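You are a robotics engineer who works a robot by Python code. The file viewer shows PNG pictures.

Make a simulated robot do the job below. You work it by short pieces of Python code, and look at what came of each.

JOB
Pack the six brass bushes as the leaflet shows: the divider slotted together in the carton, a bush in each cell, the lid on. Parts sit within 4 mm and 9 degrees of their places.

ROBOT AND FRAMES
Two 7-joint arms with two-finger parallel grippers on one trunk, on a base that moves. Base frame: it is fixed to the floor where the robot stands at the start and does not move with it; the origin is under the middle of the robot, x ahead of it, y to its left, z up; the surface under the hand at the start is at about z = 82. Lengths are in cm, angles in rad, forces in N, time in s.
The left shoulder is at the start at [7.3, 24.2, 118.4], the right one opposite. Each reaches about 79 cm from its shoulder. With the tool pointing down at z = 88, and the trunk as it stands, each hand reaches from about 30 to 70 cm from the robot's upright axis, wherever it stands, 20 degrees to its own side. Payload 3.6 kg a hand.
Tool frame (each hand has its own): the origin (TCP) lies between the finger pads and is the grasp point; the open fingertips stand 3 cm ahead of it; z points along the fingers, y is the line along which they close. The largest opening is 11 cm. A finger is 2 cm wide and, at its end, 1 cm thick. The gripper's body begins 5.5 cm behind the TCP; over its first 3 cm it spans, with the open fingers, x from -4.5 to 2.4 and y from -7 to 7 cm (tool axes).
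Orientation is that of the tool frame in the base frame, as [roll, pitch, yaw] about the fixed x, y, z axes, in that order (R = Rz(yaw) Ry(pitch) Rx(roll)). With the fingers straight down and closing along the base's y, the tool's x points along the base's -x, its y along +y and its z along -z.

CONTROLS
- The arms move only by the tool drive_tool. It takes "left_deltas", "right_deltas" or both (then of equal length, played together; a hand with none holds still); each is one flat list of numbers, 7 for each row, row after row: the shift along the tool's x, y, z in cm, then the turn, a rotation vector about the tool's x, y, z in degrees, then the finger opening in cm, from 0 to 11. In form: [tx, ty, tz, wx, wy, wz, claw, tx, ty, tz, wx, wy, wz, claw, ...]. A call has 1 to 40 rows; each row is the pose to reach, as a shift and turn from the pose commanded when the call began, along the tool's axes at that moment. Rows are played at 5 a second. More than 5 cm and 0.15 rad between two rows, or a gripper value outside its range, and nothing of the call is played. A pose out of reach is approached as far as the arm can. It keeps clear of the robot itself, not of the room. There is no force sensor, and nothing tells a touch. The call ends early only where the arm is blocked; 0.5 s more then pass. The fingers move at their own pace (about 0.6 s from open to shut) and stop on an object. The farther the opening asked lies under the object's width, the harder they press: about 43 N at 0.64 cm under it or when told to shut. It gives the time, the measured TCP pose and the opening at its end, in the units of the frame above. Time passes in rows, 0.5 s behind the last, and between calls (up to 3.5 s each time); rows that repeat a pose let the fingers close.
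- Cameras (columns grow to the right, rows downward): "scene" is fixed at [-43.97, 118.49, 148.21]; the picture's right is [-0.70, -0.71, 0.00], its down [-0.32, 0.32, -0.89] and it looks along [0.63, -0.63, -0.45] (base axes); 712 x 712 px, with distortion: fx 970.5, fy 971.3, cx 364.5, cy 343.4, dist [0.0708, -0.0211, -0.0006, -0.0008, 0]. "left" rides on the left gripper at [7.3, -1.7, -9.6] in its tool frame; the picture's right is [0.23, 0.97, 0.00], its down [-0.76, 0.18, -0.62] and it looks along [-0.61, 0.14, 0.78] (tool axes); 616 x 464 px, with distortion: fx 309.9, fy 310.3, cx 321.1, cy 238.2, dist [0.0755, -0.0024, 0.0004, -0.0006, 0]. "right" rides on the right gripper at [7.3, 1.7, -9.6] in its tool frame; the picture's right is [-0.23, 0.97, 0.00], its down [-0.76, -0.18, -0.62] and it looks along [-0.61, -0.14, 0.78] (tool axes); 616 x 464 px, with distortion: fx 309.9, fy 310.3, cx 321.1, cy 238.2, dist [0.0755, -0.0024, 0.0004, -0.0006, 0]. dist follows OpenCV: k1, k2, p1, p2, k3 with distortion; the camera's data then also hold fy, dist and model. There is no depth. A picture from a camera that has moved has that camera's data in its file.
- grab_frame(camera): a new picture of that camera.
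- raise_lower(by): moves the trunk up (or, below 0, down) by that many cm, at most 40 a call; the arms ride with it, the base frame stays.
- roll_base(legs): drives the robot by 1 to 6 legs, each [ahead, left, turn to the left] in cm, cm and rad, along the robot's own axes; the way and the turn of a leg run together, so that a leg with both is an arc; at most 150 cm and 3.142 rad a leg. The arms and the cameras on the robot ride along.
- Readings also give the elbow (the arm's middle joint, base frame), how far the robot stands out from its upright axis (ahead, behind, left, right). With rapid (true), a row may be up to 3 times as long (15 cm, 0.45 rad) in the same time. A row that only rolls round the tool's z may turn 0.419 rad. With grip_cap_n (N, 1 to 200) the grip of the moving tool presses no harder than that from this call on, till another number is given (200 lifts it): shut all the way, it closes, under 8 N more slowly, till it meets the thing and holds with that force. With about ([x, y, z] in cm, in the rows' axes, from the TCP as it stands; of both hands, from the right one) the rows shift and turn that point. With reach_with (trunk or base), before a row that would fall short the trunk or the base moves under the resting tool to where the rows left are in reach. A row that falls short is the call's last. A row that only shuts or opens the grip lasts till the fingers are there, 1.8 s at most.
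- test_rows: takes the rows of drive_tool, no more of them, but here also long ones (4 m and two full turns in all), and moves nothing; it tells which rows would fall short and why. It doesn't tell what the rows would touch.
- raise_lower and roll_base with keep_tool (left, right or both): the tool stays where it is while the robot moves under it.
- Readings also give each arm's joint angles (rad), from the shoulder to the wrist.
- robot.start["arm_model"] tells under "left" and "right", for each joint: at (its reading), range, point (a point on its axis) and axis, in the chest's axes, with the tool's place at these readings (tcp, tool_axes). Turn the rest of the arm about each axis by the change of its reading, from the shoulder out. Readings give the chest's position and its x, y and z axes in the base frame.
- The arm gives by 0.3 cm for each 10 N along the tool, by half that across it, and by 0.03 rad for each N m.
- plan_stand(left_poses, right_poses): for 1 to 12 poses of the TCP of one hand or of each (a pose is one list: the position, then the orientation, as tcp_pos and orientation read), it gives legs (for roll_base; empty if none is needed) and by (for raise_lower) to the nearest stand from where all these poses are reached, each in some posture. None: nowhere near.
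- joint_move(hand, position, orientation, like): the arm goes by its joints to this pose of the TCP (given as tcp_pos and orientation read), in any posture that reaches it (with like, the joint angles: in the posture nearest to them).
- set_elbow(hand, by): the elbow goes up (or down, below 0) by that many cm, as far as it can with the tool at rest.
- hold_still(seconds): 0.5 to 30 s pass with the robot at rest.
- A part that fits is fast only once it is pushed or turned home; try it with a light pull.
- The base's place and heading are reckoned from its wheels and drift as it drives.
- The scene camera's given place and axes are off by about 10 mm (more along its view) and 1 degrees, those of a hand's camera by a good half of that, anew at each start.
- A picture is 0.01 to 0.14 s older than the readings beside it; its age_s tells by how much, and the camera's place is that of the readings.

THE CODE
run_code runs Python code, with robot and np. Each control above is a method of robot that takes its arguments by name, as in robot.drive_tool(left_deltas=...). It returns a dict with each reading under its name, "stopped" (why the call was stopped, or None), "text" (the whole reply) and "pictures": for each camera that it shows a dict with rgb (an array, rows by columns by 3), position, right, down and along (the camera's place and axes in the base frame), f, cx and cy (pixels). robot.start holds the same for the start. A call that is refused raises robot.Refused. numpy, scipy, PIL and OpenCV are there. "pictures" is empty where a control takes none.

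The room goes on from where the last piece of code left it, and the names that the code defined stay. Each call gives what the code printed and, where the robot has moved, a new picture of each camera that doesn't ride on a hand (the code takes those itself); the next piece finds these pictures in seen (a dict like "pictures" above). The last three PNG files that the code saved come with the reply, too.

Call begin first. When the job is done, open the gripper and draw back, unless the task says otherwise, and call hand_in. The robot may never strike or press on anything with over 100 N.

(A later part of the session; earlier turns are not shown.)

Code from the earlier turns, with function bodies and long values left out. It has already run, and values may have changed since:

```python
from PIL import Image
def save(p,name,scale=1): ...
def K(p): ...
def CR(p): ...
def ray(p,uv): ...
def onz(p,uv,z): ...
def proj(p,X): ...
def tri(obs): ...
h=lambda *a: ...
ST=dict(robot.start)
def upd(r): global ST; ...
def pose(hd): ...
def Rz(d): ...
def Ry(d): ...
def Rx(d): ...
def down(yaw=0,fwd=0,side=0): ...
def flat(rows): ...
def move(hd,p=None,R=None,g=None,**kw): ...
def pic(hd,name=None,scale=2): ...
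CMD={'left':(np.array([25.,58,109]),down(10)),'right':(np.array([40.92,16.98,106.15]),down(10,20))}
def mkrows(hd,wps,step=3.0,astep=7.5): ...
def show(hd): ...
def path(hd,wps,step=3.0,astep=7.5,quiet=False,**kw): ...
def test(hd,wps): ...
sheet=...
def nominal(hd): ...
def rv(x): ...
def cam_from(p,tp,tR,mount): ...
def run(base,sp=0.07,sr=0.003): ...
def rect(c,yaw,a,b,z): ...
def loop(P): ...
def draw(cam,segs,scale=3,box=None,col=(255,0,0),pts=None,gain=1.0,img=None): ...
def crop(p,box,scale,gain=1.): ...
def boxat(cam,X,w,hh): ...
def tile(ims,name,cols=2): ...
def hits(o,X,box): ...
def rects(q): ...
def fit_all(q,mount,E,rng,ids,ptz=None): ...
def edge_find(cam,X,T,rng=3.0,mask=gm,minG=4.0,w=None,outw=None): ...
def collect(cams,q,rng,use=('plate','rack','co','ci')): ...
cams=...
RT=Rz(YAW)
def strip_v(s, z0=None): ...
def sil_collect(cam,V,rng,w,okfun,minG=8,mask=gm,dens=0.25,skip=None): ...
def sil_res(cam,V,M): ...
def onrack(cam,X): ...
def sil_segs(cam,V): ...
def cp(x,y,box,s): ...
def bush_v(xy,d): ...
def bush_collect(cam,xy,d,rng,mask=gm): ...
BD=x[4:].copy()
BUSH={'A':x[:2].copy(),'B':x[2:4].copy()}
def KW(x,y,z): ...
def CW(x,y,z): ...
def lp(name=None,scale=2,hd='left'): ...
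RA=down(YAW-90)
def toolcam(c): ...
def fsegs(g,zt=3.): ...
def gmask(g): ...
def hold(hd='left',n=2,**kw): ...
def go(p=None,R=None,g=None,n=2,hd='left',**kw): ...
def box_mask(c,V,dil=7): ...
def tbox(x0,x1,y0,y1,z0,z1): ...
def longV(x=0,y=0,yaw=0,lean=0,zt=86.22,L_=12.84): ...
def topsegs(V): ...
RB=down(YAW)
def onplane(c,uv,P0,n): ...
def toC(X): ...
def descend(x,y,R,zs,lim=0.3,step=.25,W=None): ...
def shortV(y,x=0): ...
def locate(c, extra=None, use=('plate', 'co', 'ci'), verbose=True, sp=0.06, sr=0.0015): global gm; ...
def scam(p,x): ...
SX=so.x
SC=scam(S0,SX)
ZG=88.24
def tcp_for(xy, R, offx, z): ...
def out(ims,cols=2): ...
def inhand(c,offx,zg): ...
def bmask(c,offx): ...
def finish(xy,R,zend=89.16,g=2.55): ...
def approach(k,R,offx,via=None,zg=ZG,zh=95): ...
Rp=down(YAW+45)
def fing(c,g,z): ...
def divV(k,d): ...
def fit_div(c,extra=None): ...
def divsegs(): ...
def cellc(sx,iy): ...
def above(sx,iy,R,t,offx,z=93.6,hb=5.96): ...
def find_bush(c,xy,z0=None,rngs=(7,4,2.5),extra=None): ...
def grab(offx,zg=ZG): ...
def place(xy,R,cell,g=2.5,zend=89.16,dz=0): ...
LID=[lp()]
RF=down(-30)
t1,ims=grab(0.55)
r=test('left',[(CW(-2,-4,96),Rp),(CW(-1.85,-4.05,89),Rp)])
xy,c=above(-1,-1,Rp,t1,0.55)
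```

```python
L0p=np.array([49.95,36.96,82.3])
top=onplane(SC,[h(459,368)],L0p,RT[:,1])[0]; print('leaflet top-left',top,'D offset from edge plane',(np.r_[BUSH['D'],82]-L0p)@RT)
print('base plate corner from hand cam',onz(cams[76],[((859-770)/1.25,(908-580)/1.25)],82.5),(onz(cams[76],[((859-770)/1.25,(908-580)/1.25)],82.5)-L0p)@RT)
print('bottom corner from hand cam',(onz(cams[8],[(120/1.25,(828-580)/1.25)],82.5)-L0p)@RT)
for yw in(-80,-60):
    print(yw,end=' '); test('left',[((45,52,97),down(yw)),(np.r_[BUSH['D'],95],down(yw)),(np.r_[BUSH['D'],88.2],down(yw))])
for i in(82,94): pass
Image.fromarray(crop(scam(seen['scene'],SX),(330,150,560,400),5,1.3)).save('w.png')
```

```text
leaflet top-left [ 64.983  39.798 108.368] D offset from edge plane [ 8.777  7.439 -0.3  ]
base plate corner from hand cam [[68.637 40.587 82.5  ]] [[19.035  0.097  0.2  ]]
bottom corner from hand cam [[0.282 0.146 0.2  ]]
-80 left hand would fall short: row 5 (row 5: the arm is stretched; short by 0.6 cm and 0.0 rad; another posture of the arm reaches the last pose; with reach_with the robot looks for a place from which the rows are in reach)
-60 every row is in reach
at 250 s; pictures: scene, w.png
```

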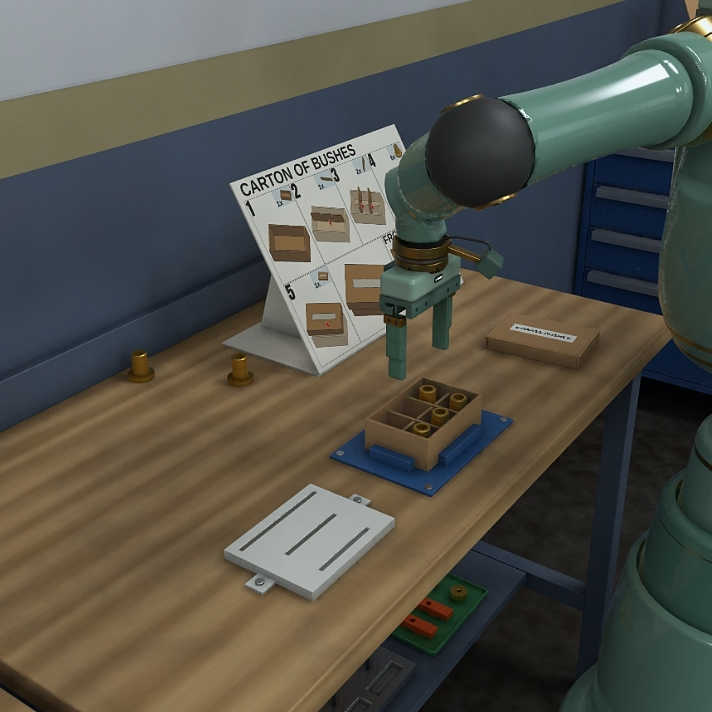

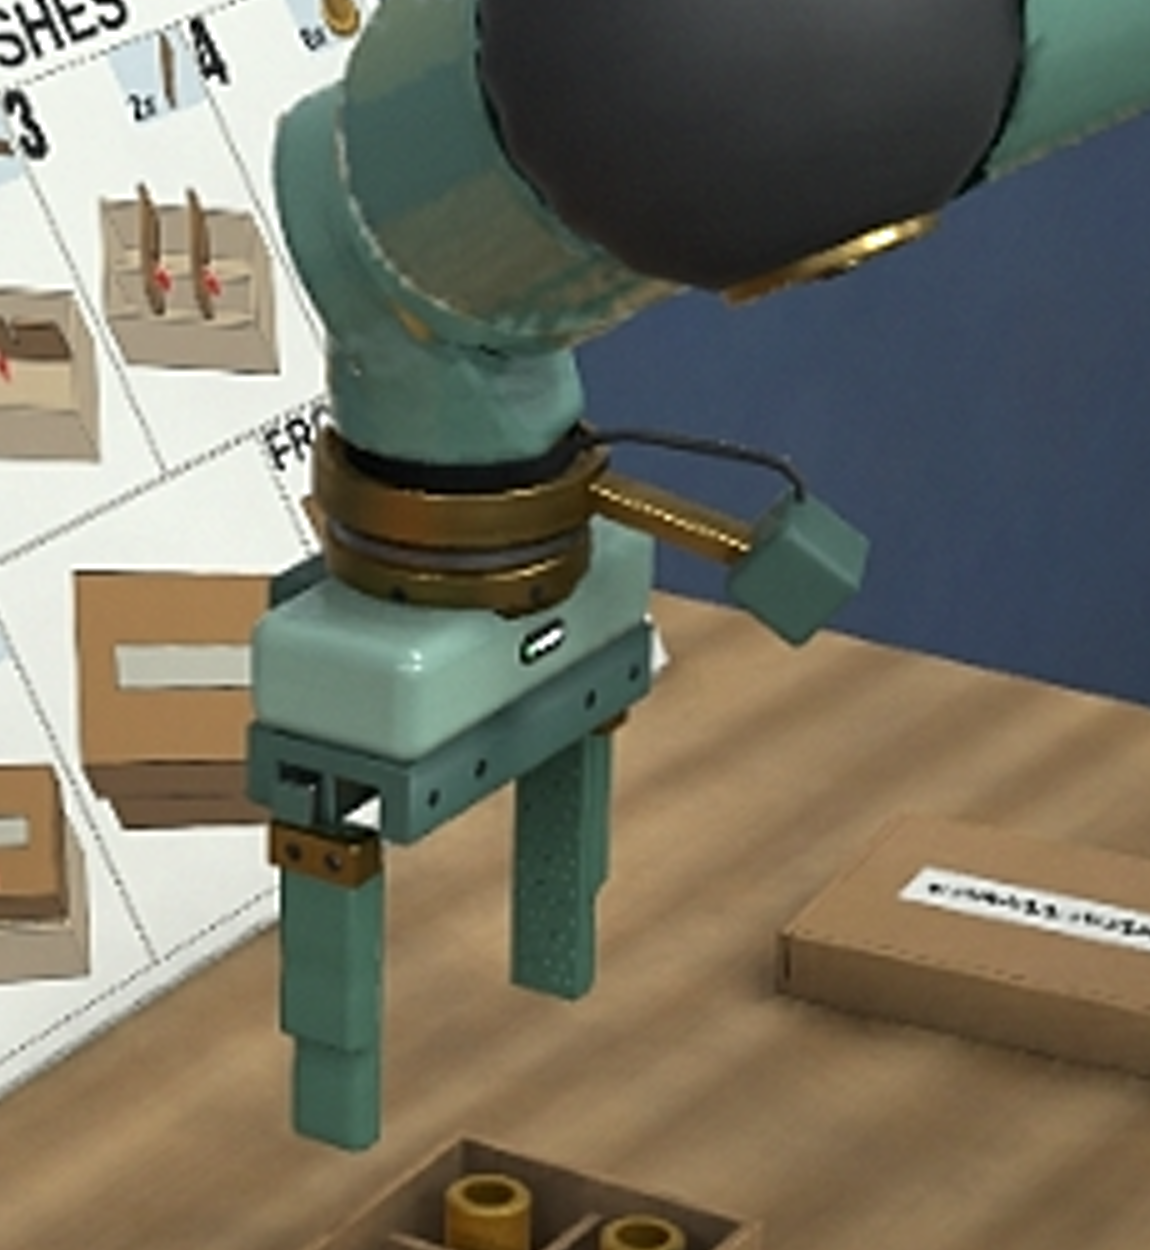

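```python
go((40,52,109),RA,g=5)
r=upd(robot.raise_lower(by=-10)); print(r['text'])
for hd in('left','right'): CMD[hd]=(CMD[hd][0]-[0,0,10],CMD[hd][1]); show(hd)
hold(); hold()
test('left',[(np.r_[BUSH['D'],95],RA),(np.r_[BUSH['D'],88.2],RA),(np.r_[BUSH['D'],96],RA),((45,52,96),RA),(CW(1.85,4.05,96),Rp),(CW(1.85,4.05,89),Rp)])
for tl in(35,45,55):
    print(tl,end=' ');test('left',[((55,52,97),down(27,tl)),(np.r_[BUSH['E'],93],down(27,tl)),(np.r_[BUSH['E']-[1,.5],86.5],down(27,tl))])
```

```text
left t 253.1 p [ 39.84  52.02 109.07] rpy [ -0.21   0.   -79.33] gap 5.0 | err [-0.16  0.02  0.07] [-0.04  0.2  -0.02] q [ 0.98  1.42 -0.83  1.66  2.17 -2.05 -0.5 ]
t: 254.8
left_tcp_pos: [39.73, 51.98, 99.03]
left_orientation: [-3.138, 0.0, 1.757]
left_finger_gap: 5.0
left_joint angles: [0.878, 1.531, -0.696, 1.759, 2.192, -1.965, -0.525]
left_elbow: [11.1, 55.29, 117.17]
right_tcp_pos: [32.06, -36.15, 110.06]
right_orientation: [3.135, -0.007, 2.972]
right_finger_gap: 10.96
right_joint angles: [1.955, 1.496, -1.375, 2.311, 2.787, -2.382, 1.932]
right_elbow: [12.53, -55.13, 120.04]
trunk travel left (down, up): [-29.7, 46.6]
robot x, y, heading: [-0.1, -0.0, 0.005]
stands out: [45.8, 28.0, 61.7, 61.7]
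chest position: [5.37, -0.08, 118.21]
chest axes: [[0.9886, 0.0, -0.1506], [0.0, 1.0, 0.0], [0.1506, 0.0, 0.9886]]
left t 254.8 p [39.73 51.98 99.03] rpy [ -0.21   0.   -79.33] gap 5.0 | err [-0.27 -0.02  0.03] [-0.04  0.2  -0.02] q [ 0.88  1.53 -0.7   1.76  2.19 -1.96 -0.52]
right t 254.8 p [ 32.06 -36.15 110.06] rpy [ 0.38  0.4  -9.72] gap 10.96 | err [ 0.06 -0.15  0.06] [0.44 0.33 0.28] q [ 1.96  1.5  -1.38  2.31  2.79 -2.38  1.93]
left t 255.3 p [39.85 52.02 99.14] rpy [ -0.26   0.   -79.33] gap 5.0 | err [-0.15  0.02  0.14] [-0.05  0.26 -0.02] q [ 0.88  1.53 -0.7   1.76  2.19 -1.97 -0.52]
left t 255.8 p [39.87 52.02 99.13] rpy [ -0.26   0.   -79.33] gap 5.0 | err [-0.13  0.02  0.13] [-0.05  0.26 -0.02] q [ 0.88  1.53 -0.7   1.76  2.19 -1.97 -0.52]
every row is in reach
35 every row is in reach
45 every row is in reach
55 every row is in reach
at 256 s; pictures: scene
```

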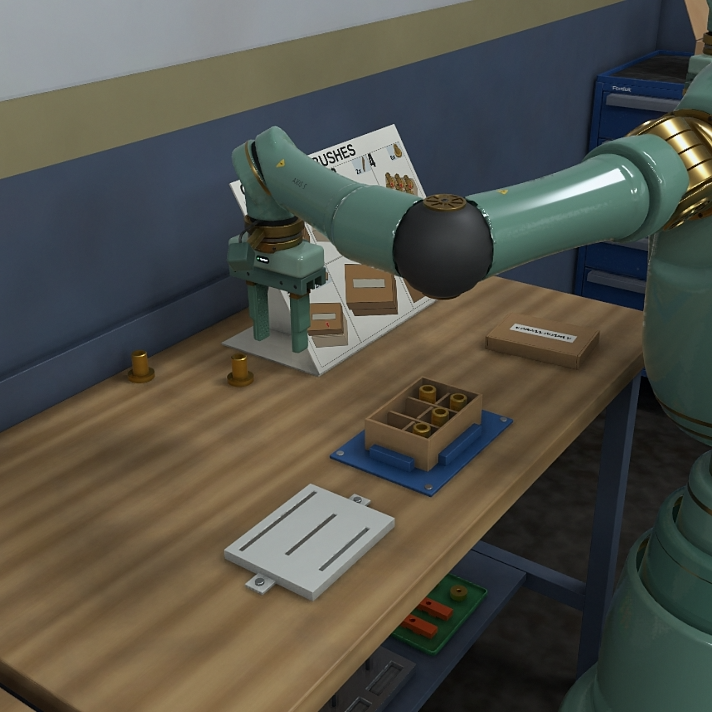

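```python
path('left',[((54,52,96),RA),(tcp_for(BUSH['D'],RA,-0.55,95)+[0,1.5,0],RA)],step=2); hold()
print(ST['left_elbow'])
c=lp(); x1,i1=find_bush(c,BUSH['D']); BUSH['D']=x1
out([draw(c,[],2)],1)
```

```text
left t 258.5 p [57.08 47.94 95.04] rpy [ -0.15   0.29 -79.39] gap 5.0 | err [0.02 0.01 0.04] [ 0.25  0.2  -0.08] q [ 1.23  0.81 -0.7   1.02  1.82 -2.24 -0.58]
left t 258.9 p [57.07 47.95 95.04] rpy [ -0.03   0.29 -79.39] gap 5.0 | err [0.01 0.02 0.04] [ 0.28  0.09 -0.08] q [ 1.23  0.81 -0.7   1.02  1.82 -2.24 -0.58]
[28.65, 45.35, 109.25]
pic 99 left
bush [57.14  46.041] moved [-0.055  0.143] n 45 rms 0.93
at 259 s; pictures: scene, o15.png
```

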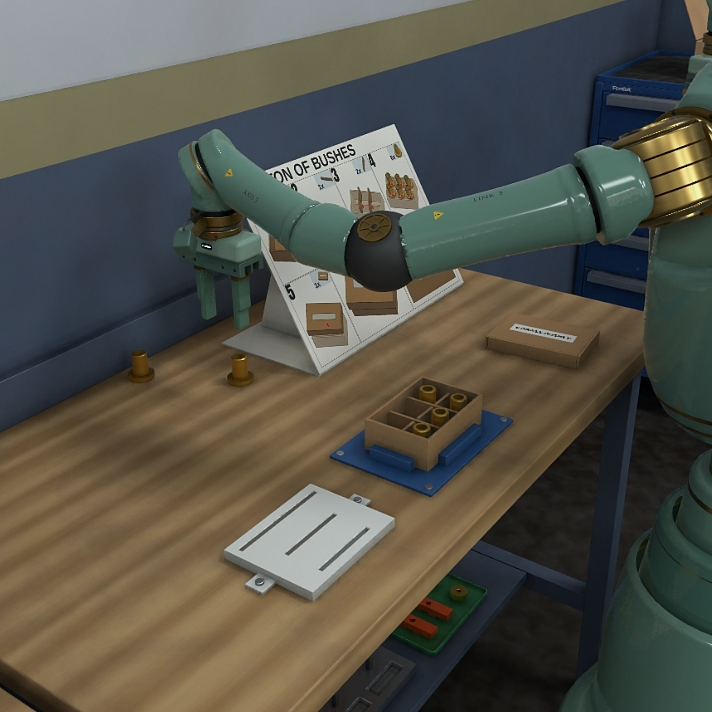

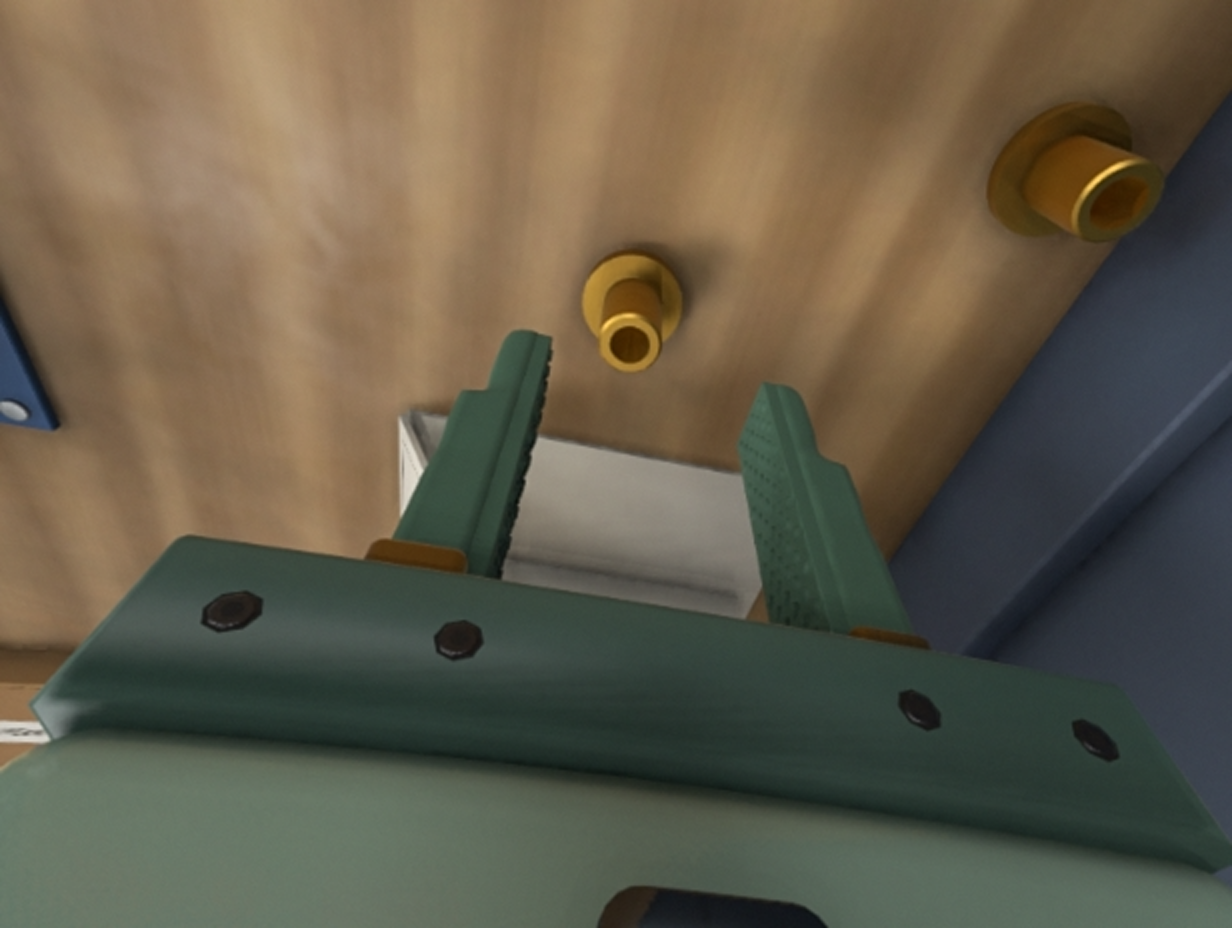

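```python
BUSH['E']=onz(c,[h(1117,197)],86.12)[0,:2]; BUSH['E'],_=find_bush(c,BUSH['E'])
ims=approach('D',RA,-0.52,zh=94)
print(ST['left_elbow'])
out(ims)
```

```text
bush [68.11  55.534] moved [ 0.117 -0.119] n 57 rms 0.26
left t 259.5 p [56.9  46.59 93.92] rpy [ -0.03   0.29 -79.39] gap 5.0 | err [-0.11  0.04 -0.08] [ 0.28  0.09 -0.08] q [ 1.2   0.8  -0.71  1.06  1.81 -2.22 -0.55]
pic 100 left
bush [57.13  45.964] moved [-0.01  -0.077] n 44 rms 0.92
left t 261.1 p [56.9  46.51 90.52] rpy [ -0.03   0.29 -79.39] gap 5.0 | err [-0.1   0.04  0.02] [ 0.28  0.09 -0.08] q [ 1.14  0.78 -0.7   1.03  1.72 -2.11 -0.63]
pic 101 left
bush [57.173 45.922] moved [ 0.043 -0.042] n 46 rms 0.8
left t 262.2 p [57.06 46.44 88.29] rpy [ -0.03   0.29 -79.39] gap 5.0 | err [0.02 0.01 0.05] [ 0.28  0.09 -0.08] q [ 1.11  0.76 -0.7   1.    1.67 -2.04 -0.68]
pic 102 left
bush [57.202 46.02 ] moved [0.029 0.099] n 47 rms 0.75
[28.14, 44.26, 106.19]
at 262 s; pictures: scene, o16.png
```

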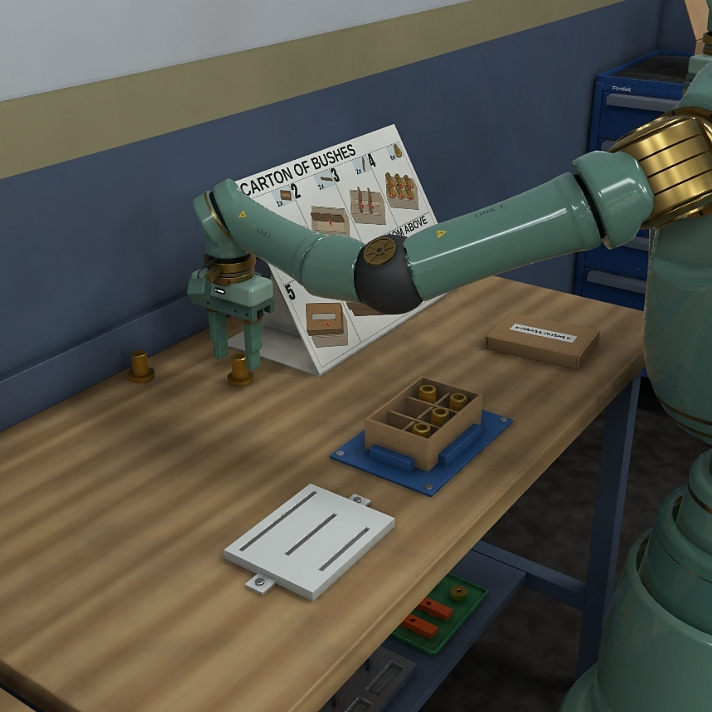

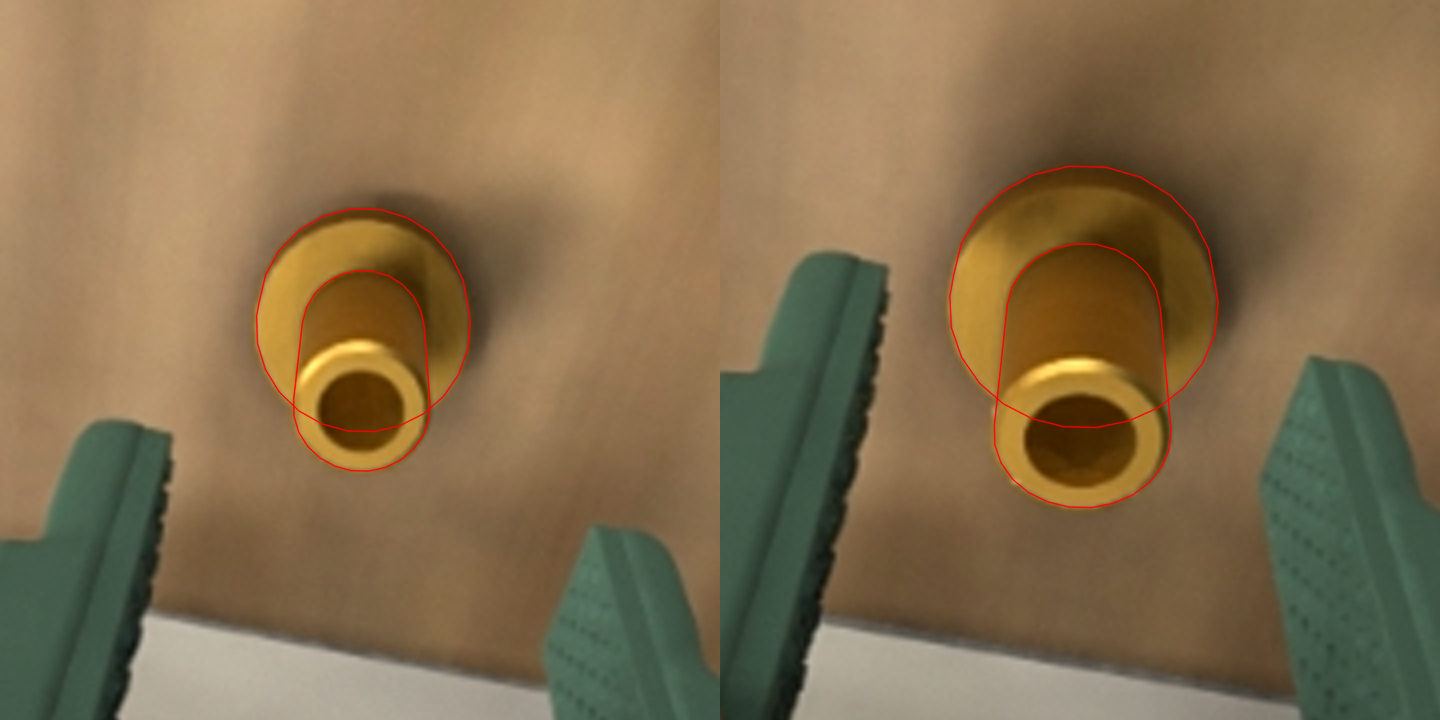

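```python
go(tcp_for(BUSH['D'],RA,-0.54,ZG),RA)
t1,ims=grab(-0.54)
path('left',[(CMD['left'][0]+[-1,2,3],RA),((46,53,96),RA)],step=2)
xy,c=above(1,1,Rp,t1,-0.54)
fing(c,2.5,0)
out(ims+[draw(c,divsegs(),2.4,(180,0,480,300),gain=1.4),draw(c,[],4,(250,70,430,250),gain=1.2)])
```

```text
left t 262.9 p [56.98 46.48 88.18] rpy [ -0.03   0.29 -79.39] gap 5.0 | err [-0.09 -0.06 -0.06] [ 0.28  0.09 -0.08] q [ 1.11  0.77 -0.7   1.    1.67 -2.04 -0.69]
left t 266.4 p [56.95 46.46 88.15] rpy [ -0.26   0.29 -79.39] gap 2.1 | err [-0.12 -0.08 -0.09] [ 0.23  0.31 -0.08] q [ 1.11  0.76 -0.7   0.99  1.67 -2.04 -0.69]
pic 103 left
in hand: flange [-0.556  0.019] tube [-0.612  0.062] n [18, 2] rms 0.13 gap 2.1
left t 267.5 p [57.01 46.64 89.73] rpy [ -0.26   0.29 -79.39] gap 2.1 | err [-0.06  0.1  -0.01] [ 0.23  0.31 -0.08] q [ 1.13  0.77 -0.7   1.01  1.7  -2.09 -0.65]
pic 104 left
in hand: flange [-0.608 -0.014] tube [-0.485  0.184] n [12, 2] rms 0.41 gap 2.1
left t 269.6 p [46.04 52.97 95.94] rpy [ -0.26   0.29 -79.39] gap 2.1 | err [ 0.04 -0.03 -0.06] [ 0.23  0.31 -0.08] q [ 0.92  1.24 -0.62  1.48  2.05 -2.14 -0.54]
left t 276.1 p [28.54 43.26 93.65] rpy [ 0.32  0.11 55.55] gap 2.1 | err [-0.08 -0.03  0.05] [ 0.09  0.33 -0.14] q [ 0.64  1.89 -0.89  2.33  1.88 -1.3   1.9 ]
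pic 105 left
locate n 74 rms 0.07 hand err [-0.07  0.02  0.05] [ 0.04  0.05 -0.19] carton [ 0.   -0.06] 0.75 REL [-0.02  0.05  0.05] -0.95
  div L [-0.04 -0.45] 32;  div R [-2.23  0.8 ] 34;  div F [ 2.26 -0.41] 52;
cell size 4.07 4.05 centre 2.23 4.47
flange at [ 2.21  4.5  87.69]
finger clearance to walls 0.14 0.14
at 276 s; pictures: scene, o17.png
```

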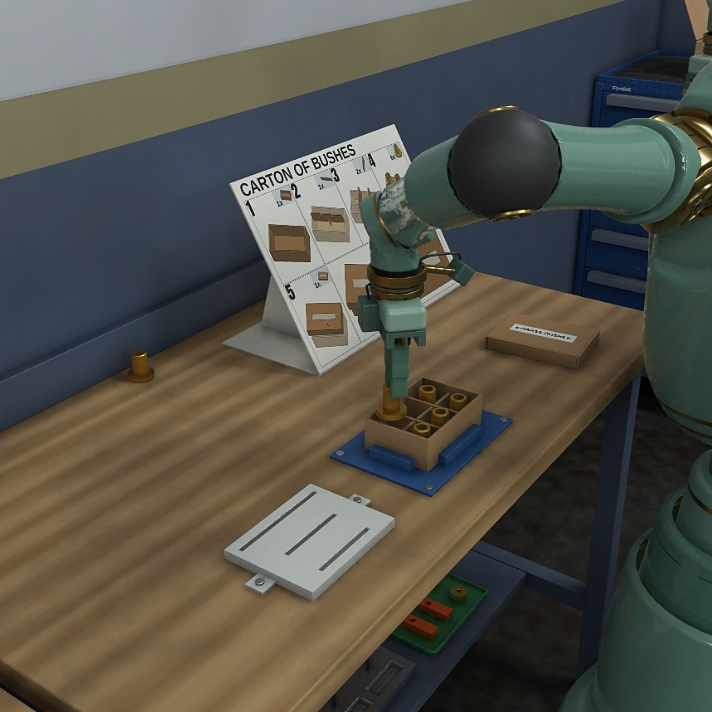

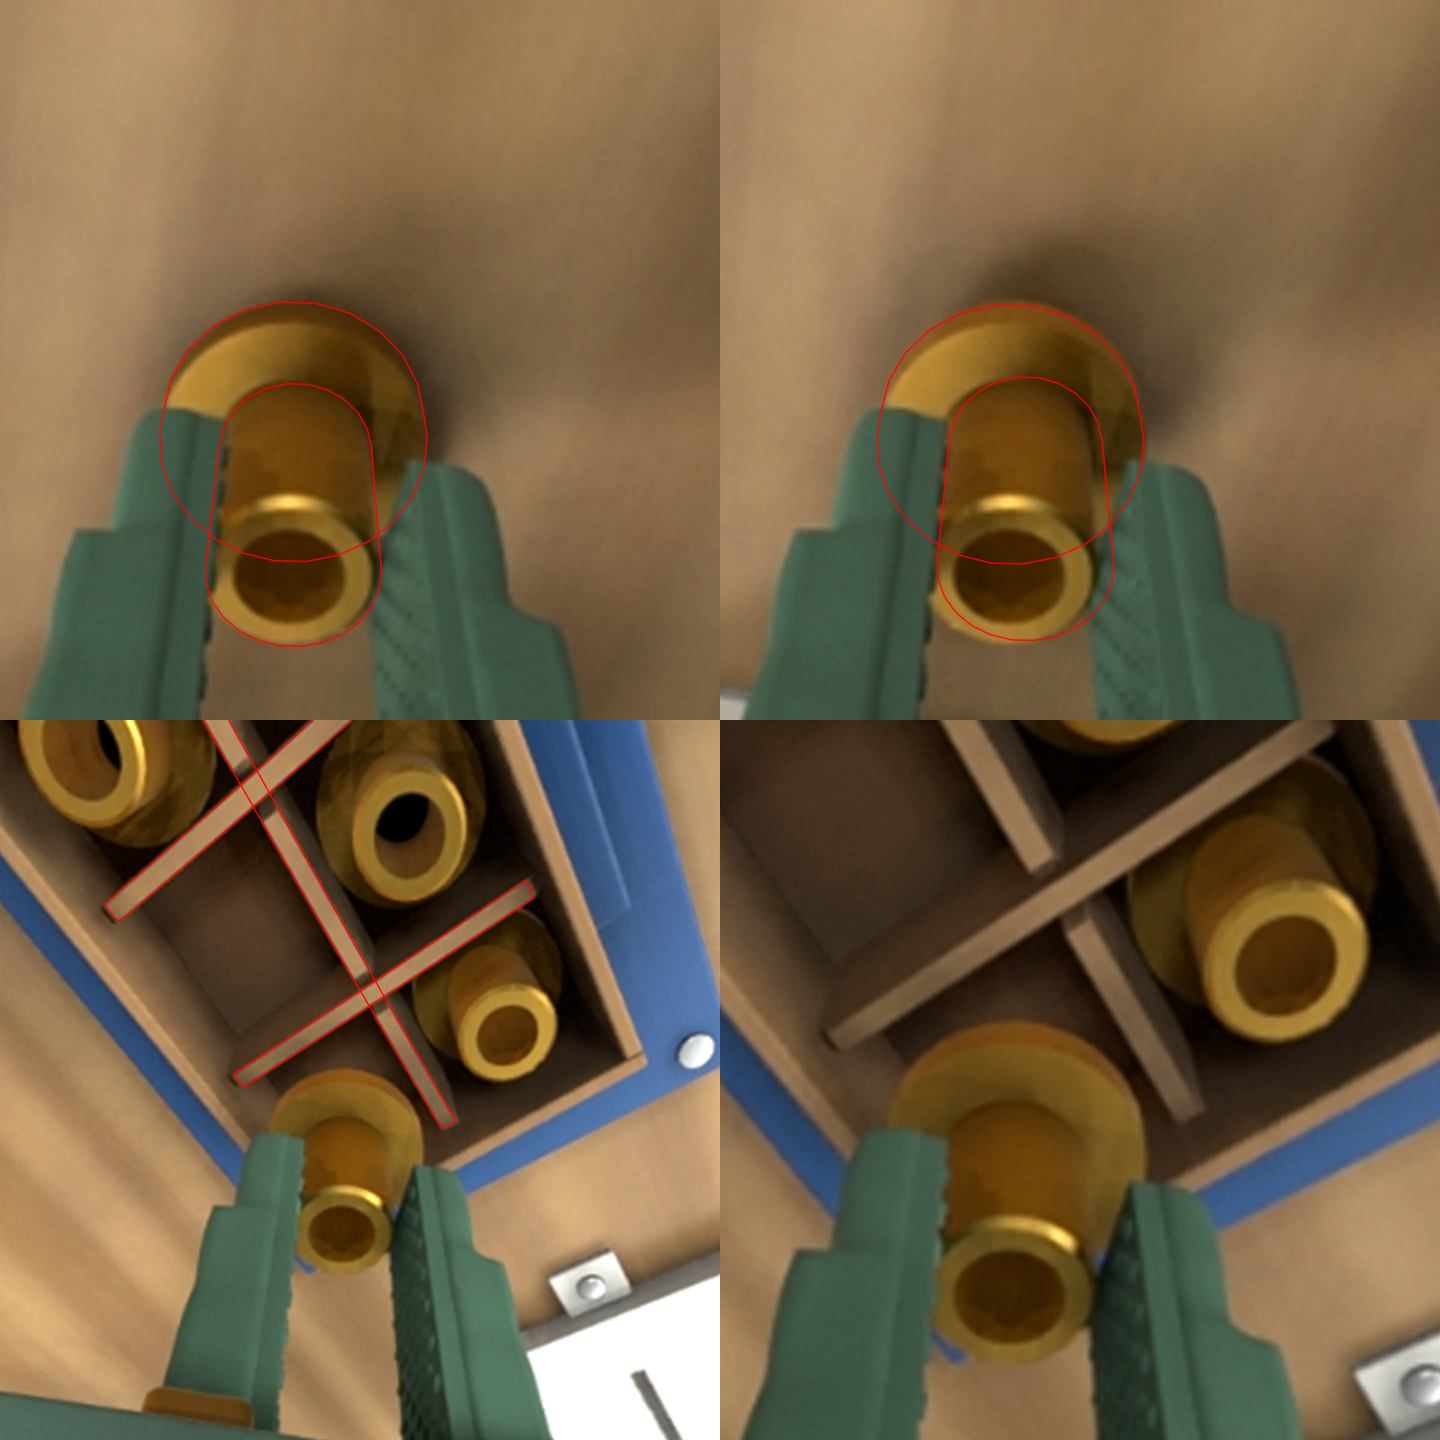

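```python
r=test('left',[(CW(*xy,89),Rp),(CW(*xy,96),Rp),(CW(1,0,96),RB)])
assert 'every row' in r['text']
xy=xy-(RT.T@Rp@np.array([0.025,0.01,0]))[:2]
place(xy,Rp,(2.23,4.45))
```

```text
every row is in reach
93.2 lag [-0.18  0.05 -0.02] gap 2.1
92.7 lag [-0.12  0.02  0.05] gap 2.1
92.3 lag [-0.11  0.01  0.12] gap 2.1
91.9 lag [-0.15  0.02 -0.07] gap 2.1
91.5 lag [0.04 0.05 0.18] gap 2.1
90.6 lag [-0.1  -0.    0.06] gap 2.1
89.8 lag [-0.06 -0.02  0.02] gap 2.1
89.4 lag [-0.06  0.01 -0.09] gap 2.1
89.16 lag [-0.12  0.05 -0.01] gap 2.1
pic 106 left
left t 284.9 p [28.55 43.31 89.14] rpy [ 0.32  0.11 55.55] gap 2.49 | err [-0.11  0.04 -0.02] [ 0.09  0.33 -0.14] q [ 0.58  1.8  -0.96  2.29  1.72 -1.23  1.92]
pic 107 left
left t 287.0 p [28.68 43.26 96.1 ] rpy [ 0.38  0.06 55.38] gap 4.99 | err [ 0.02 -0.01  0.1 ] [ 0.17  0.34 -0.31] q [ 0.65  1.94 -0.83  2.34  1.99 -1.35  1.88]
pic 108 left
locate n 102 rms 0.09 hand err [ 0.01 -0.01  0.1 ] [ 0.03  0.08 -0.29] carton [-0.   -0.05] 0.84 REL [0.07 0.01 0.1 ] -1.12
left t 288.6 p [28.33 39.12 95.98] rpy [ 0.09 -0.11 10.46] gap 8.99 | err [-0.22 -0.05 -0.02] [ 0.11 -0.1  -0.23] q [ 0.69  1.84 -0.79  2.45  1.96 -1.48  1.33]
pic 109 left
locate n 89 rms 0.09 hand err [-0.02 -0.02  0.03] [ 0.   -0.01 -0.12] carton [ 0.06 -0.03] 0.92 REL [-0.09  0.    0.03] -1.04
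  div L [-0.02 -0.44] 48;  div R [-2.24  0.82] 52;  div F [ 2.24 -0.54] 52;
at 289 s; pictures: scene, o18.png
```

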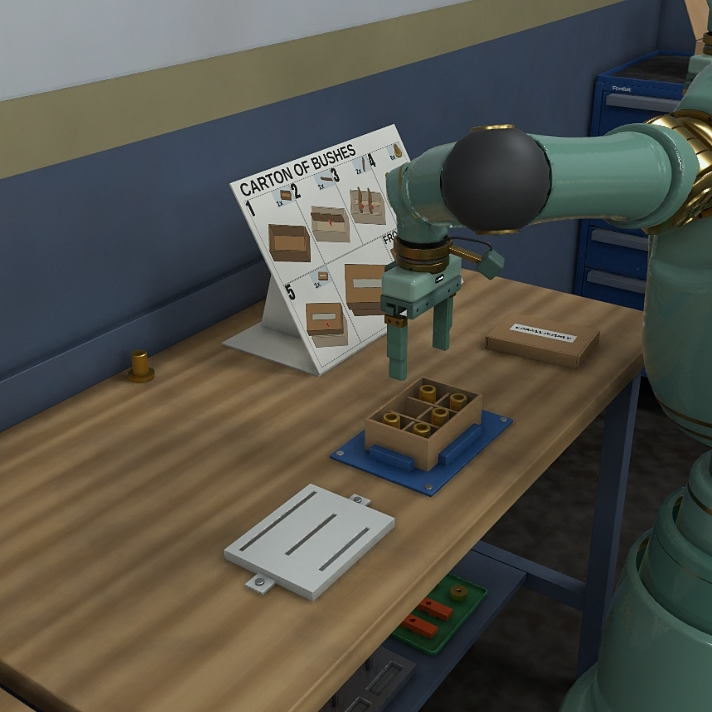

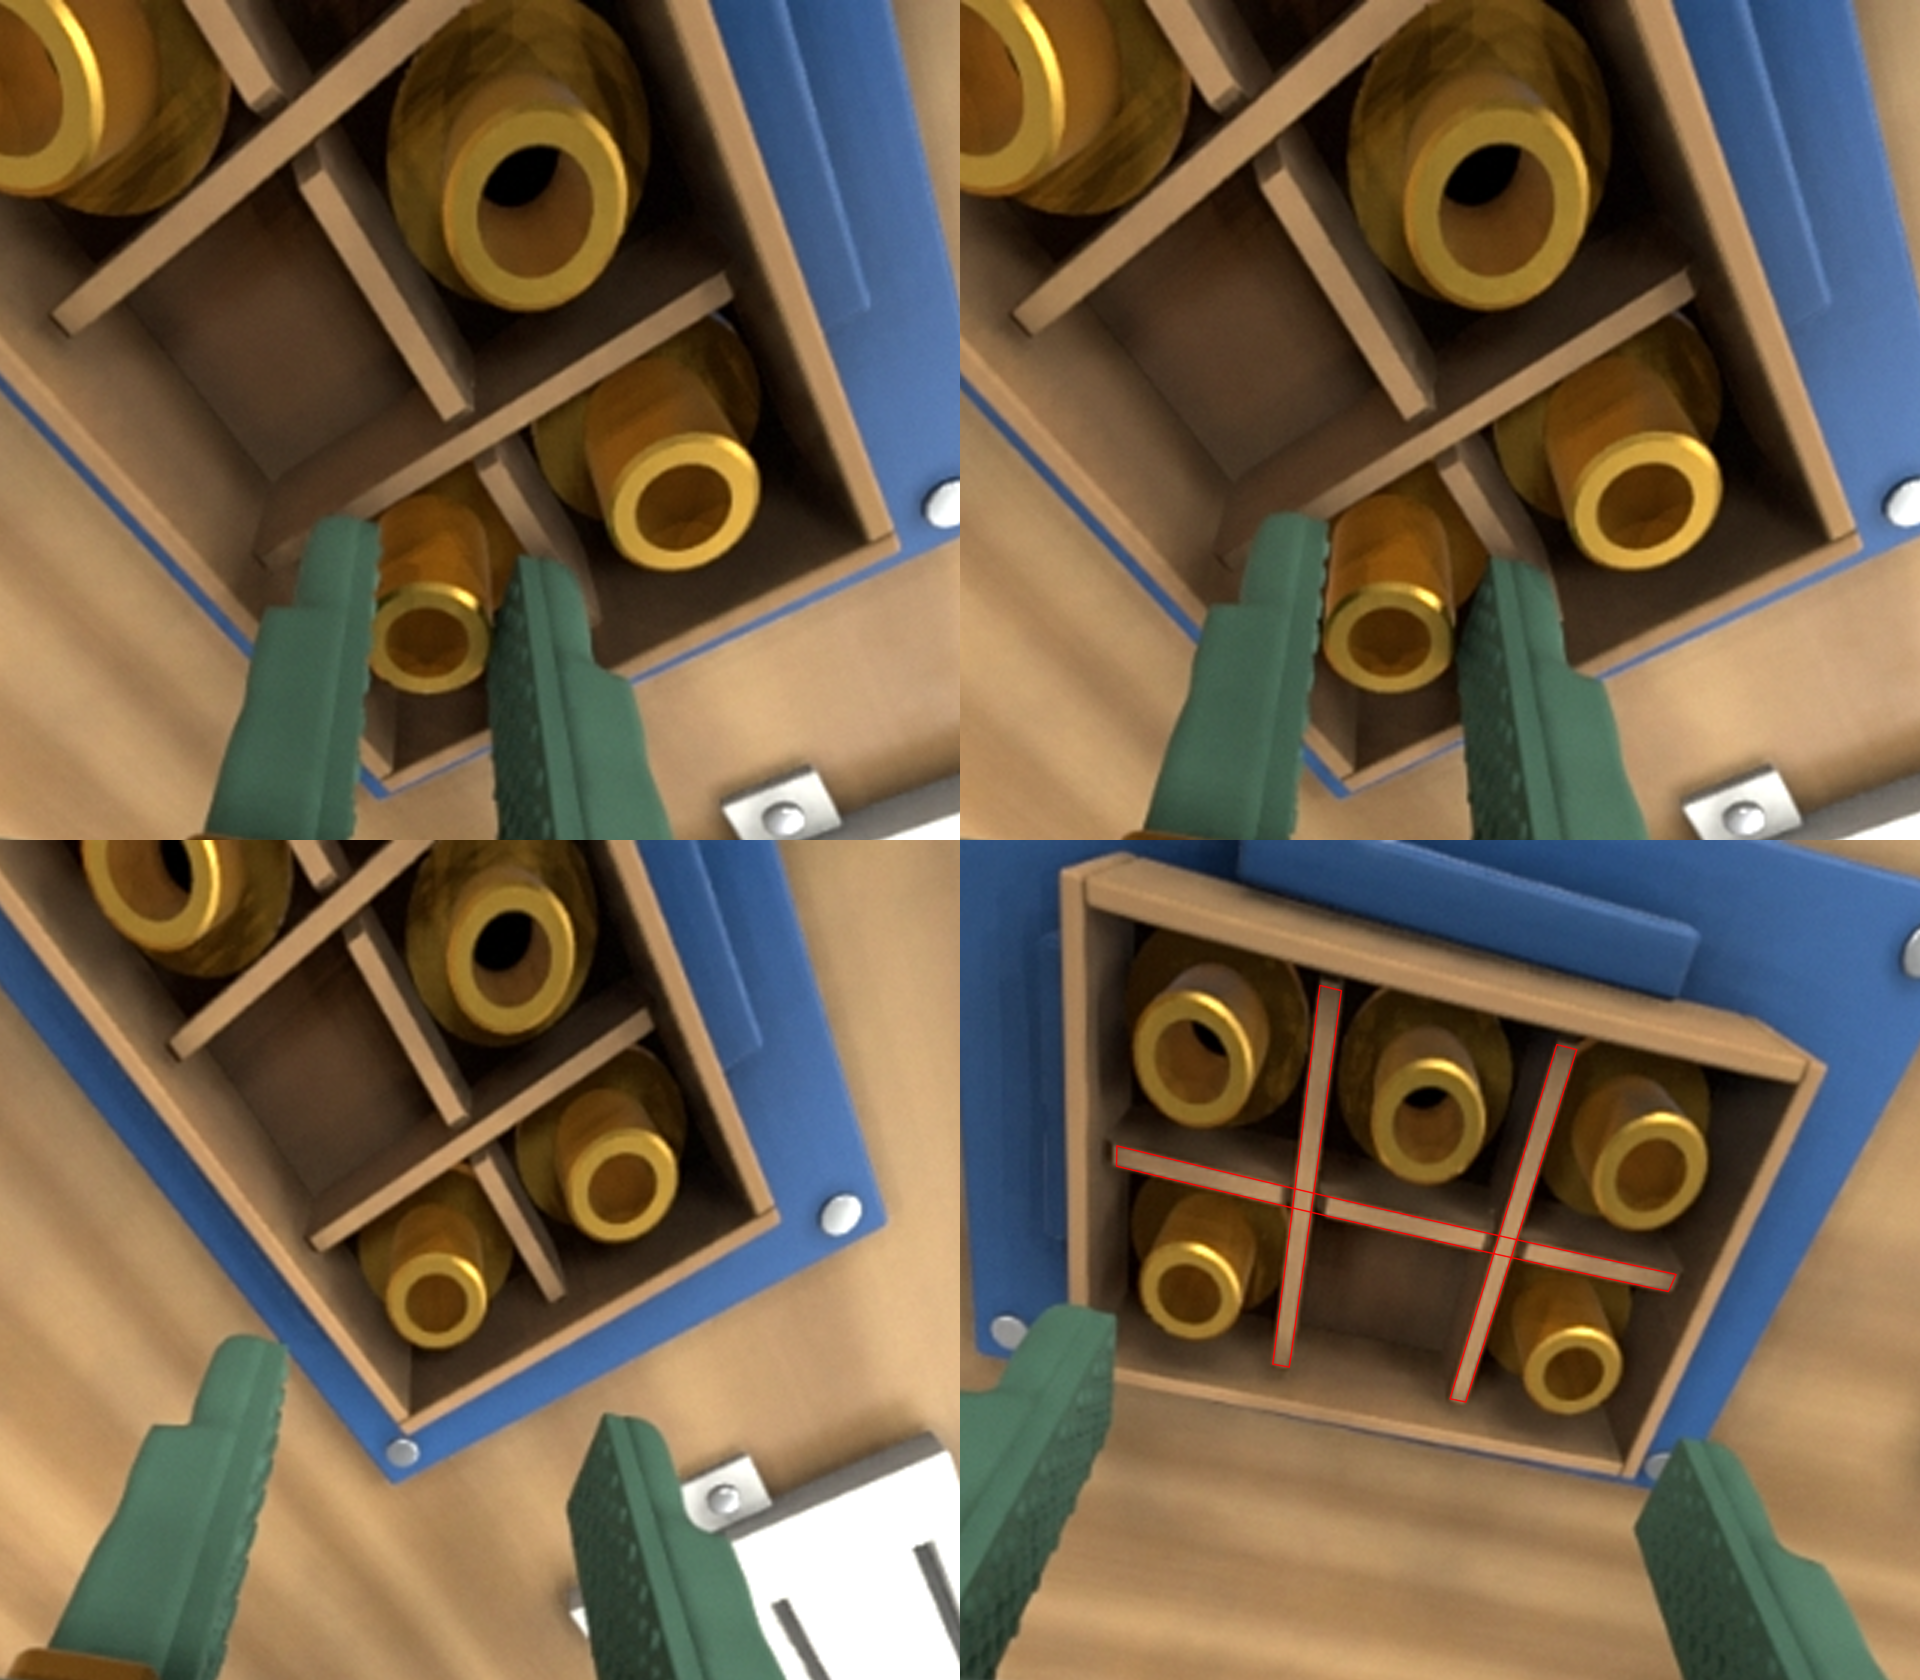

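```python
RE=down(27,35)
def tE(xy,dz=0): return np.r_[xy,85.0+dz]-RE@np.array([0,0.035,1.6])
r=test('left',[((42,50,97),down(20,10)),(tE(BUSH['E'],6)-[3,1.5,0],RE),(tE(BUSH['E'],3),RE),(tE(BUSH['E']),RE),(tE(BUSH['E'],2),RE),(tE((50,54),2),RE),(tE((50,54)),RE)])
assert 'every row' in r['text']
path('left',[((42,50,97),down(20,10),5.0),(tE(BUSH['E'],6)-[3,1.5,0],RE,5.0)],step=2.5); hold()
print(ST['left_elbow'])
c=lp(); x1,i1=find_bush(c,BUSH['E'])
out([draw(c,sum([sil_segs(c,V) for V in bush_v(x1,BD)],[]),2)],1)
```

```text
every row is in reach
left t 292.5 p [64.18 53.38 92.26] rpy [  0.55 -34.78  26.79] gap 5.01 | err [-0.13 -0.21 -0.05] [0.3  0.4  0.11] q [ 1.04  0.86 -0.66  1.11  1.11 -1.36  0.92]
left t 292.9 p [64.17 53.36 92.25] rpy [  0.49 -34.89  26.73] gap 5.01 | err [-0.14 -0.23 -0.06] [0.31 0.28 0.02] q [ 1.04  0.86 -0.67  1.11  1.11 -1.35  0.93]
[25.49, 46.65, 106.4]
pic 110 left
bush [68.197 55.482] moved [ 0.088 -0.052] n 64 rms 0.73
at 293 s; pictures: scene, o19.png
```

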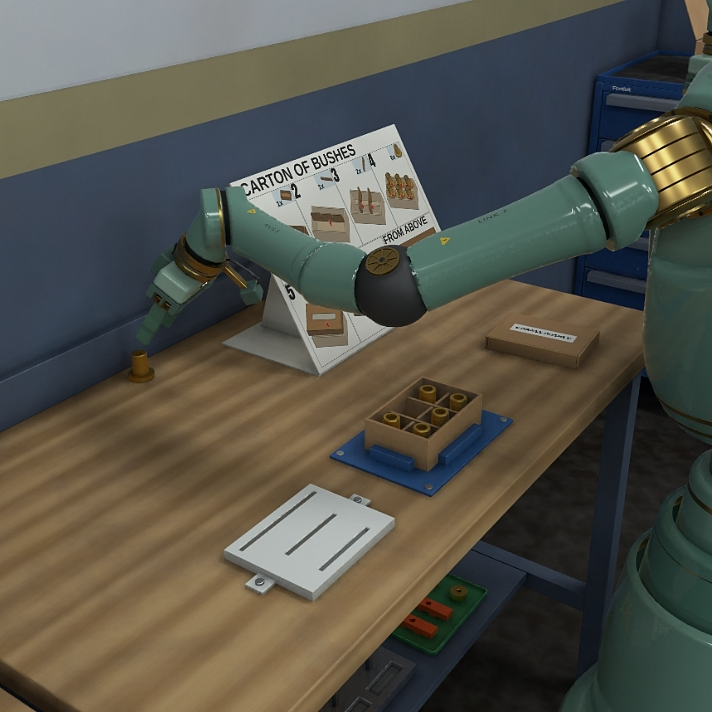

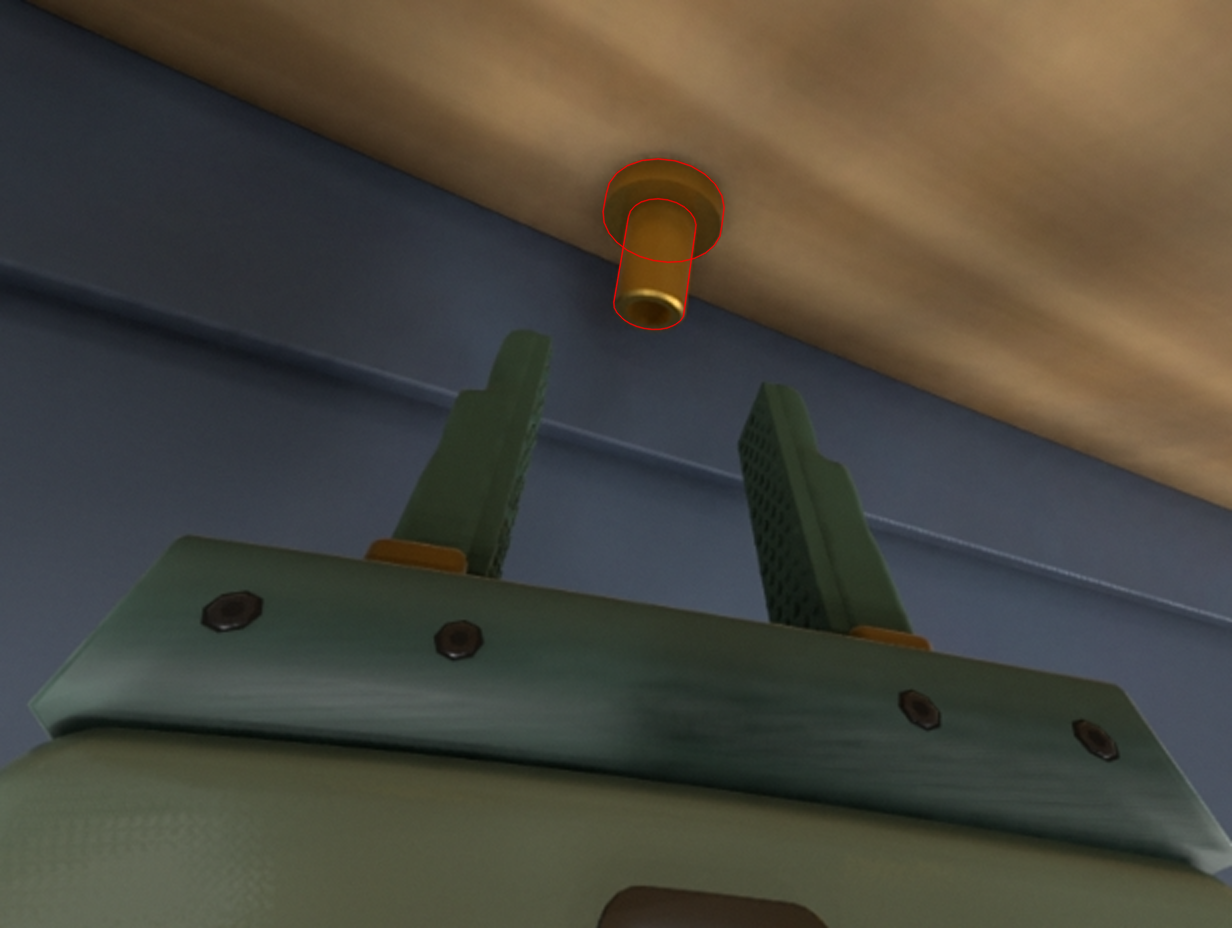

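```python
e=onz(c,[h(400,172),h(860,360),h(1200,497)],82.25); print('lip distance',((e-np.r_[x1,0])@RT)[:,0])
assert ((e-np.r_[x1,0])@RT)[:,0].min()>3.2
BUSH['E']=x1
go(tE(x1,3.2)-RE[:,2]*0.5,RE,g=4,step=1.5)
x2,i1=find_bush(lp(),x1)
go(tE(x2),RE,g=4,step=.8)
c=lp(); print(ST['left_elbow'])
out([draw(c,sum([sil_segs(c,V) for V in bush_v(x2,BD)],[]),2)],1)
```

```text
lip distance [3.943 3.351 3.336]
left t 294.1 p [66.93 54.91 89.89] rpy [  0.21 -34.89  26.79] gap 4.0 | err [-0.21  0.01 -0.03] [ 0.1   0.17 -0.09] q [ 1.14  0.73 -0.68  0.79  1.05 -1.19  0.72]
pic 111 left
bush [68.08  55.324] moved [-0.117 -0.158] n 75 rms 0.8
left t 295.7 p [67.13 54.82 86.18] rpy [  0.26 -34.89  26.79] gap 4.0 | err [-0.15 -0.06 -0.13] [ 0.14  0.19 -0.06] q [ 1.13  0.68 -0.69  0.67  1.01 -1.07  0.65]
pic 112 left
[29.53, 42.27, 105.84]
at 296 s; pictures: scene, o20.png
```

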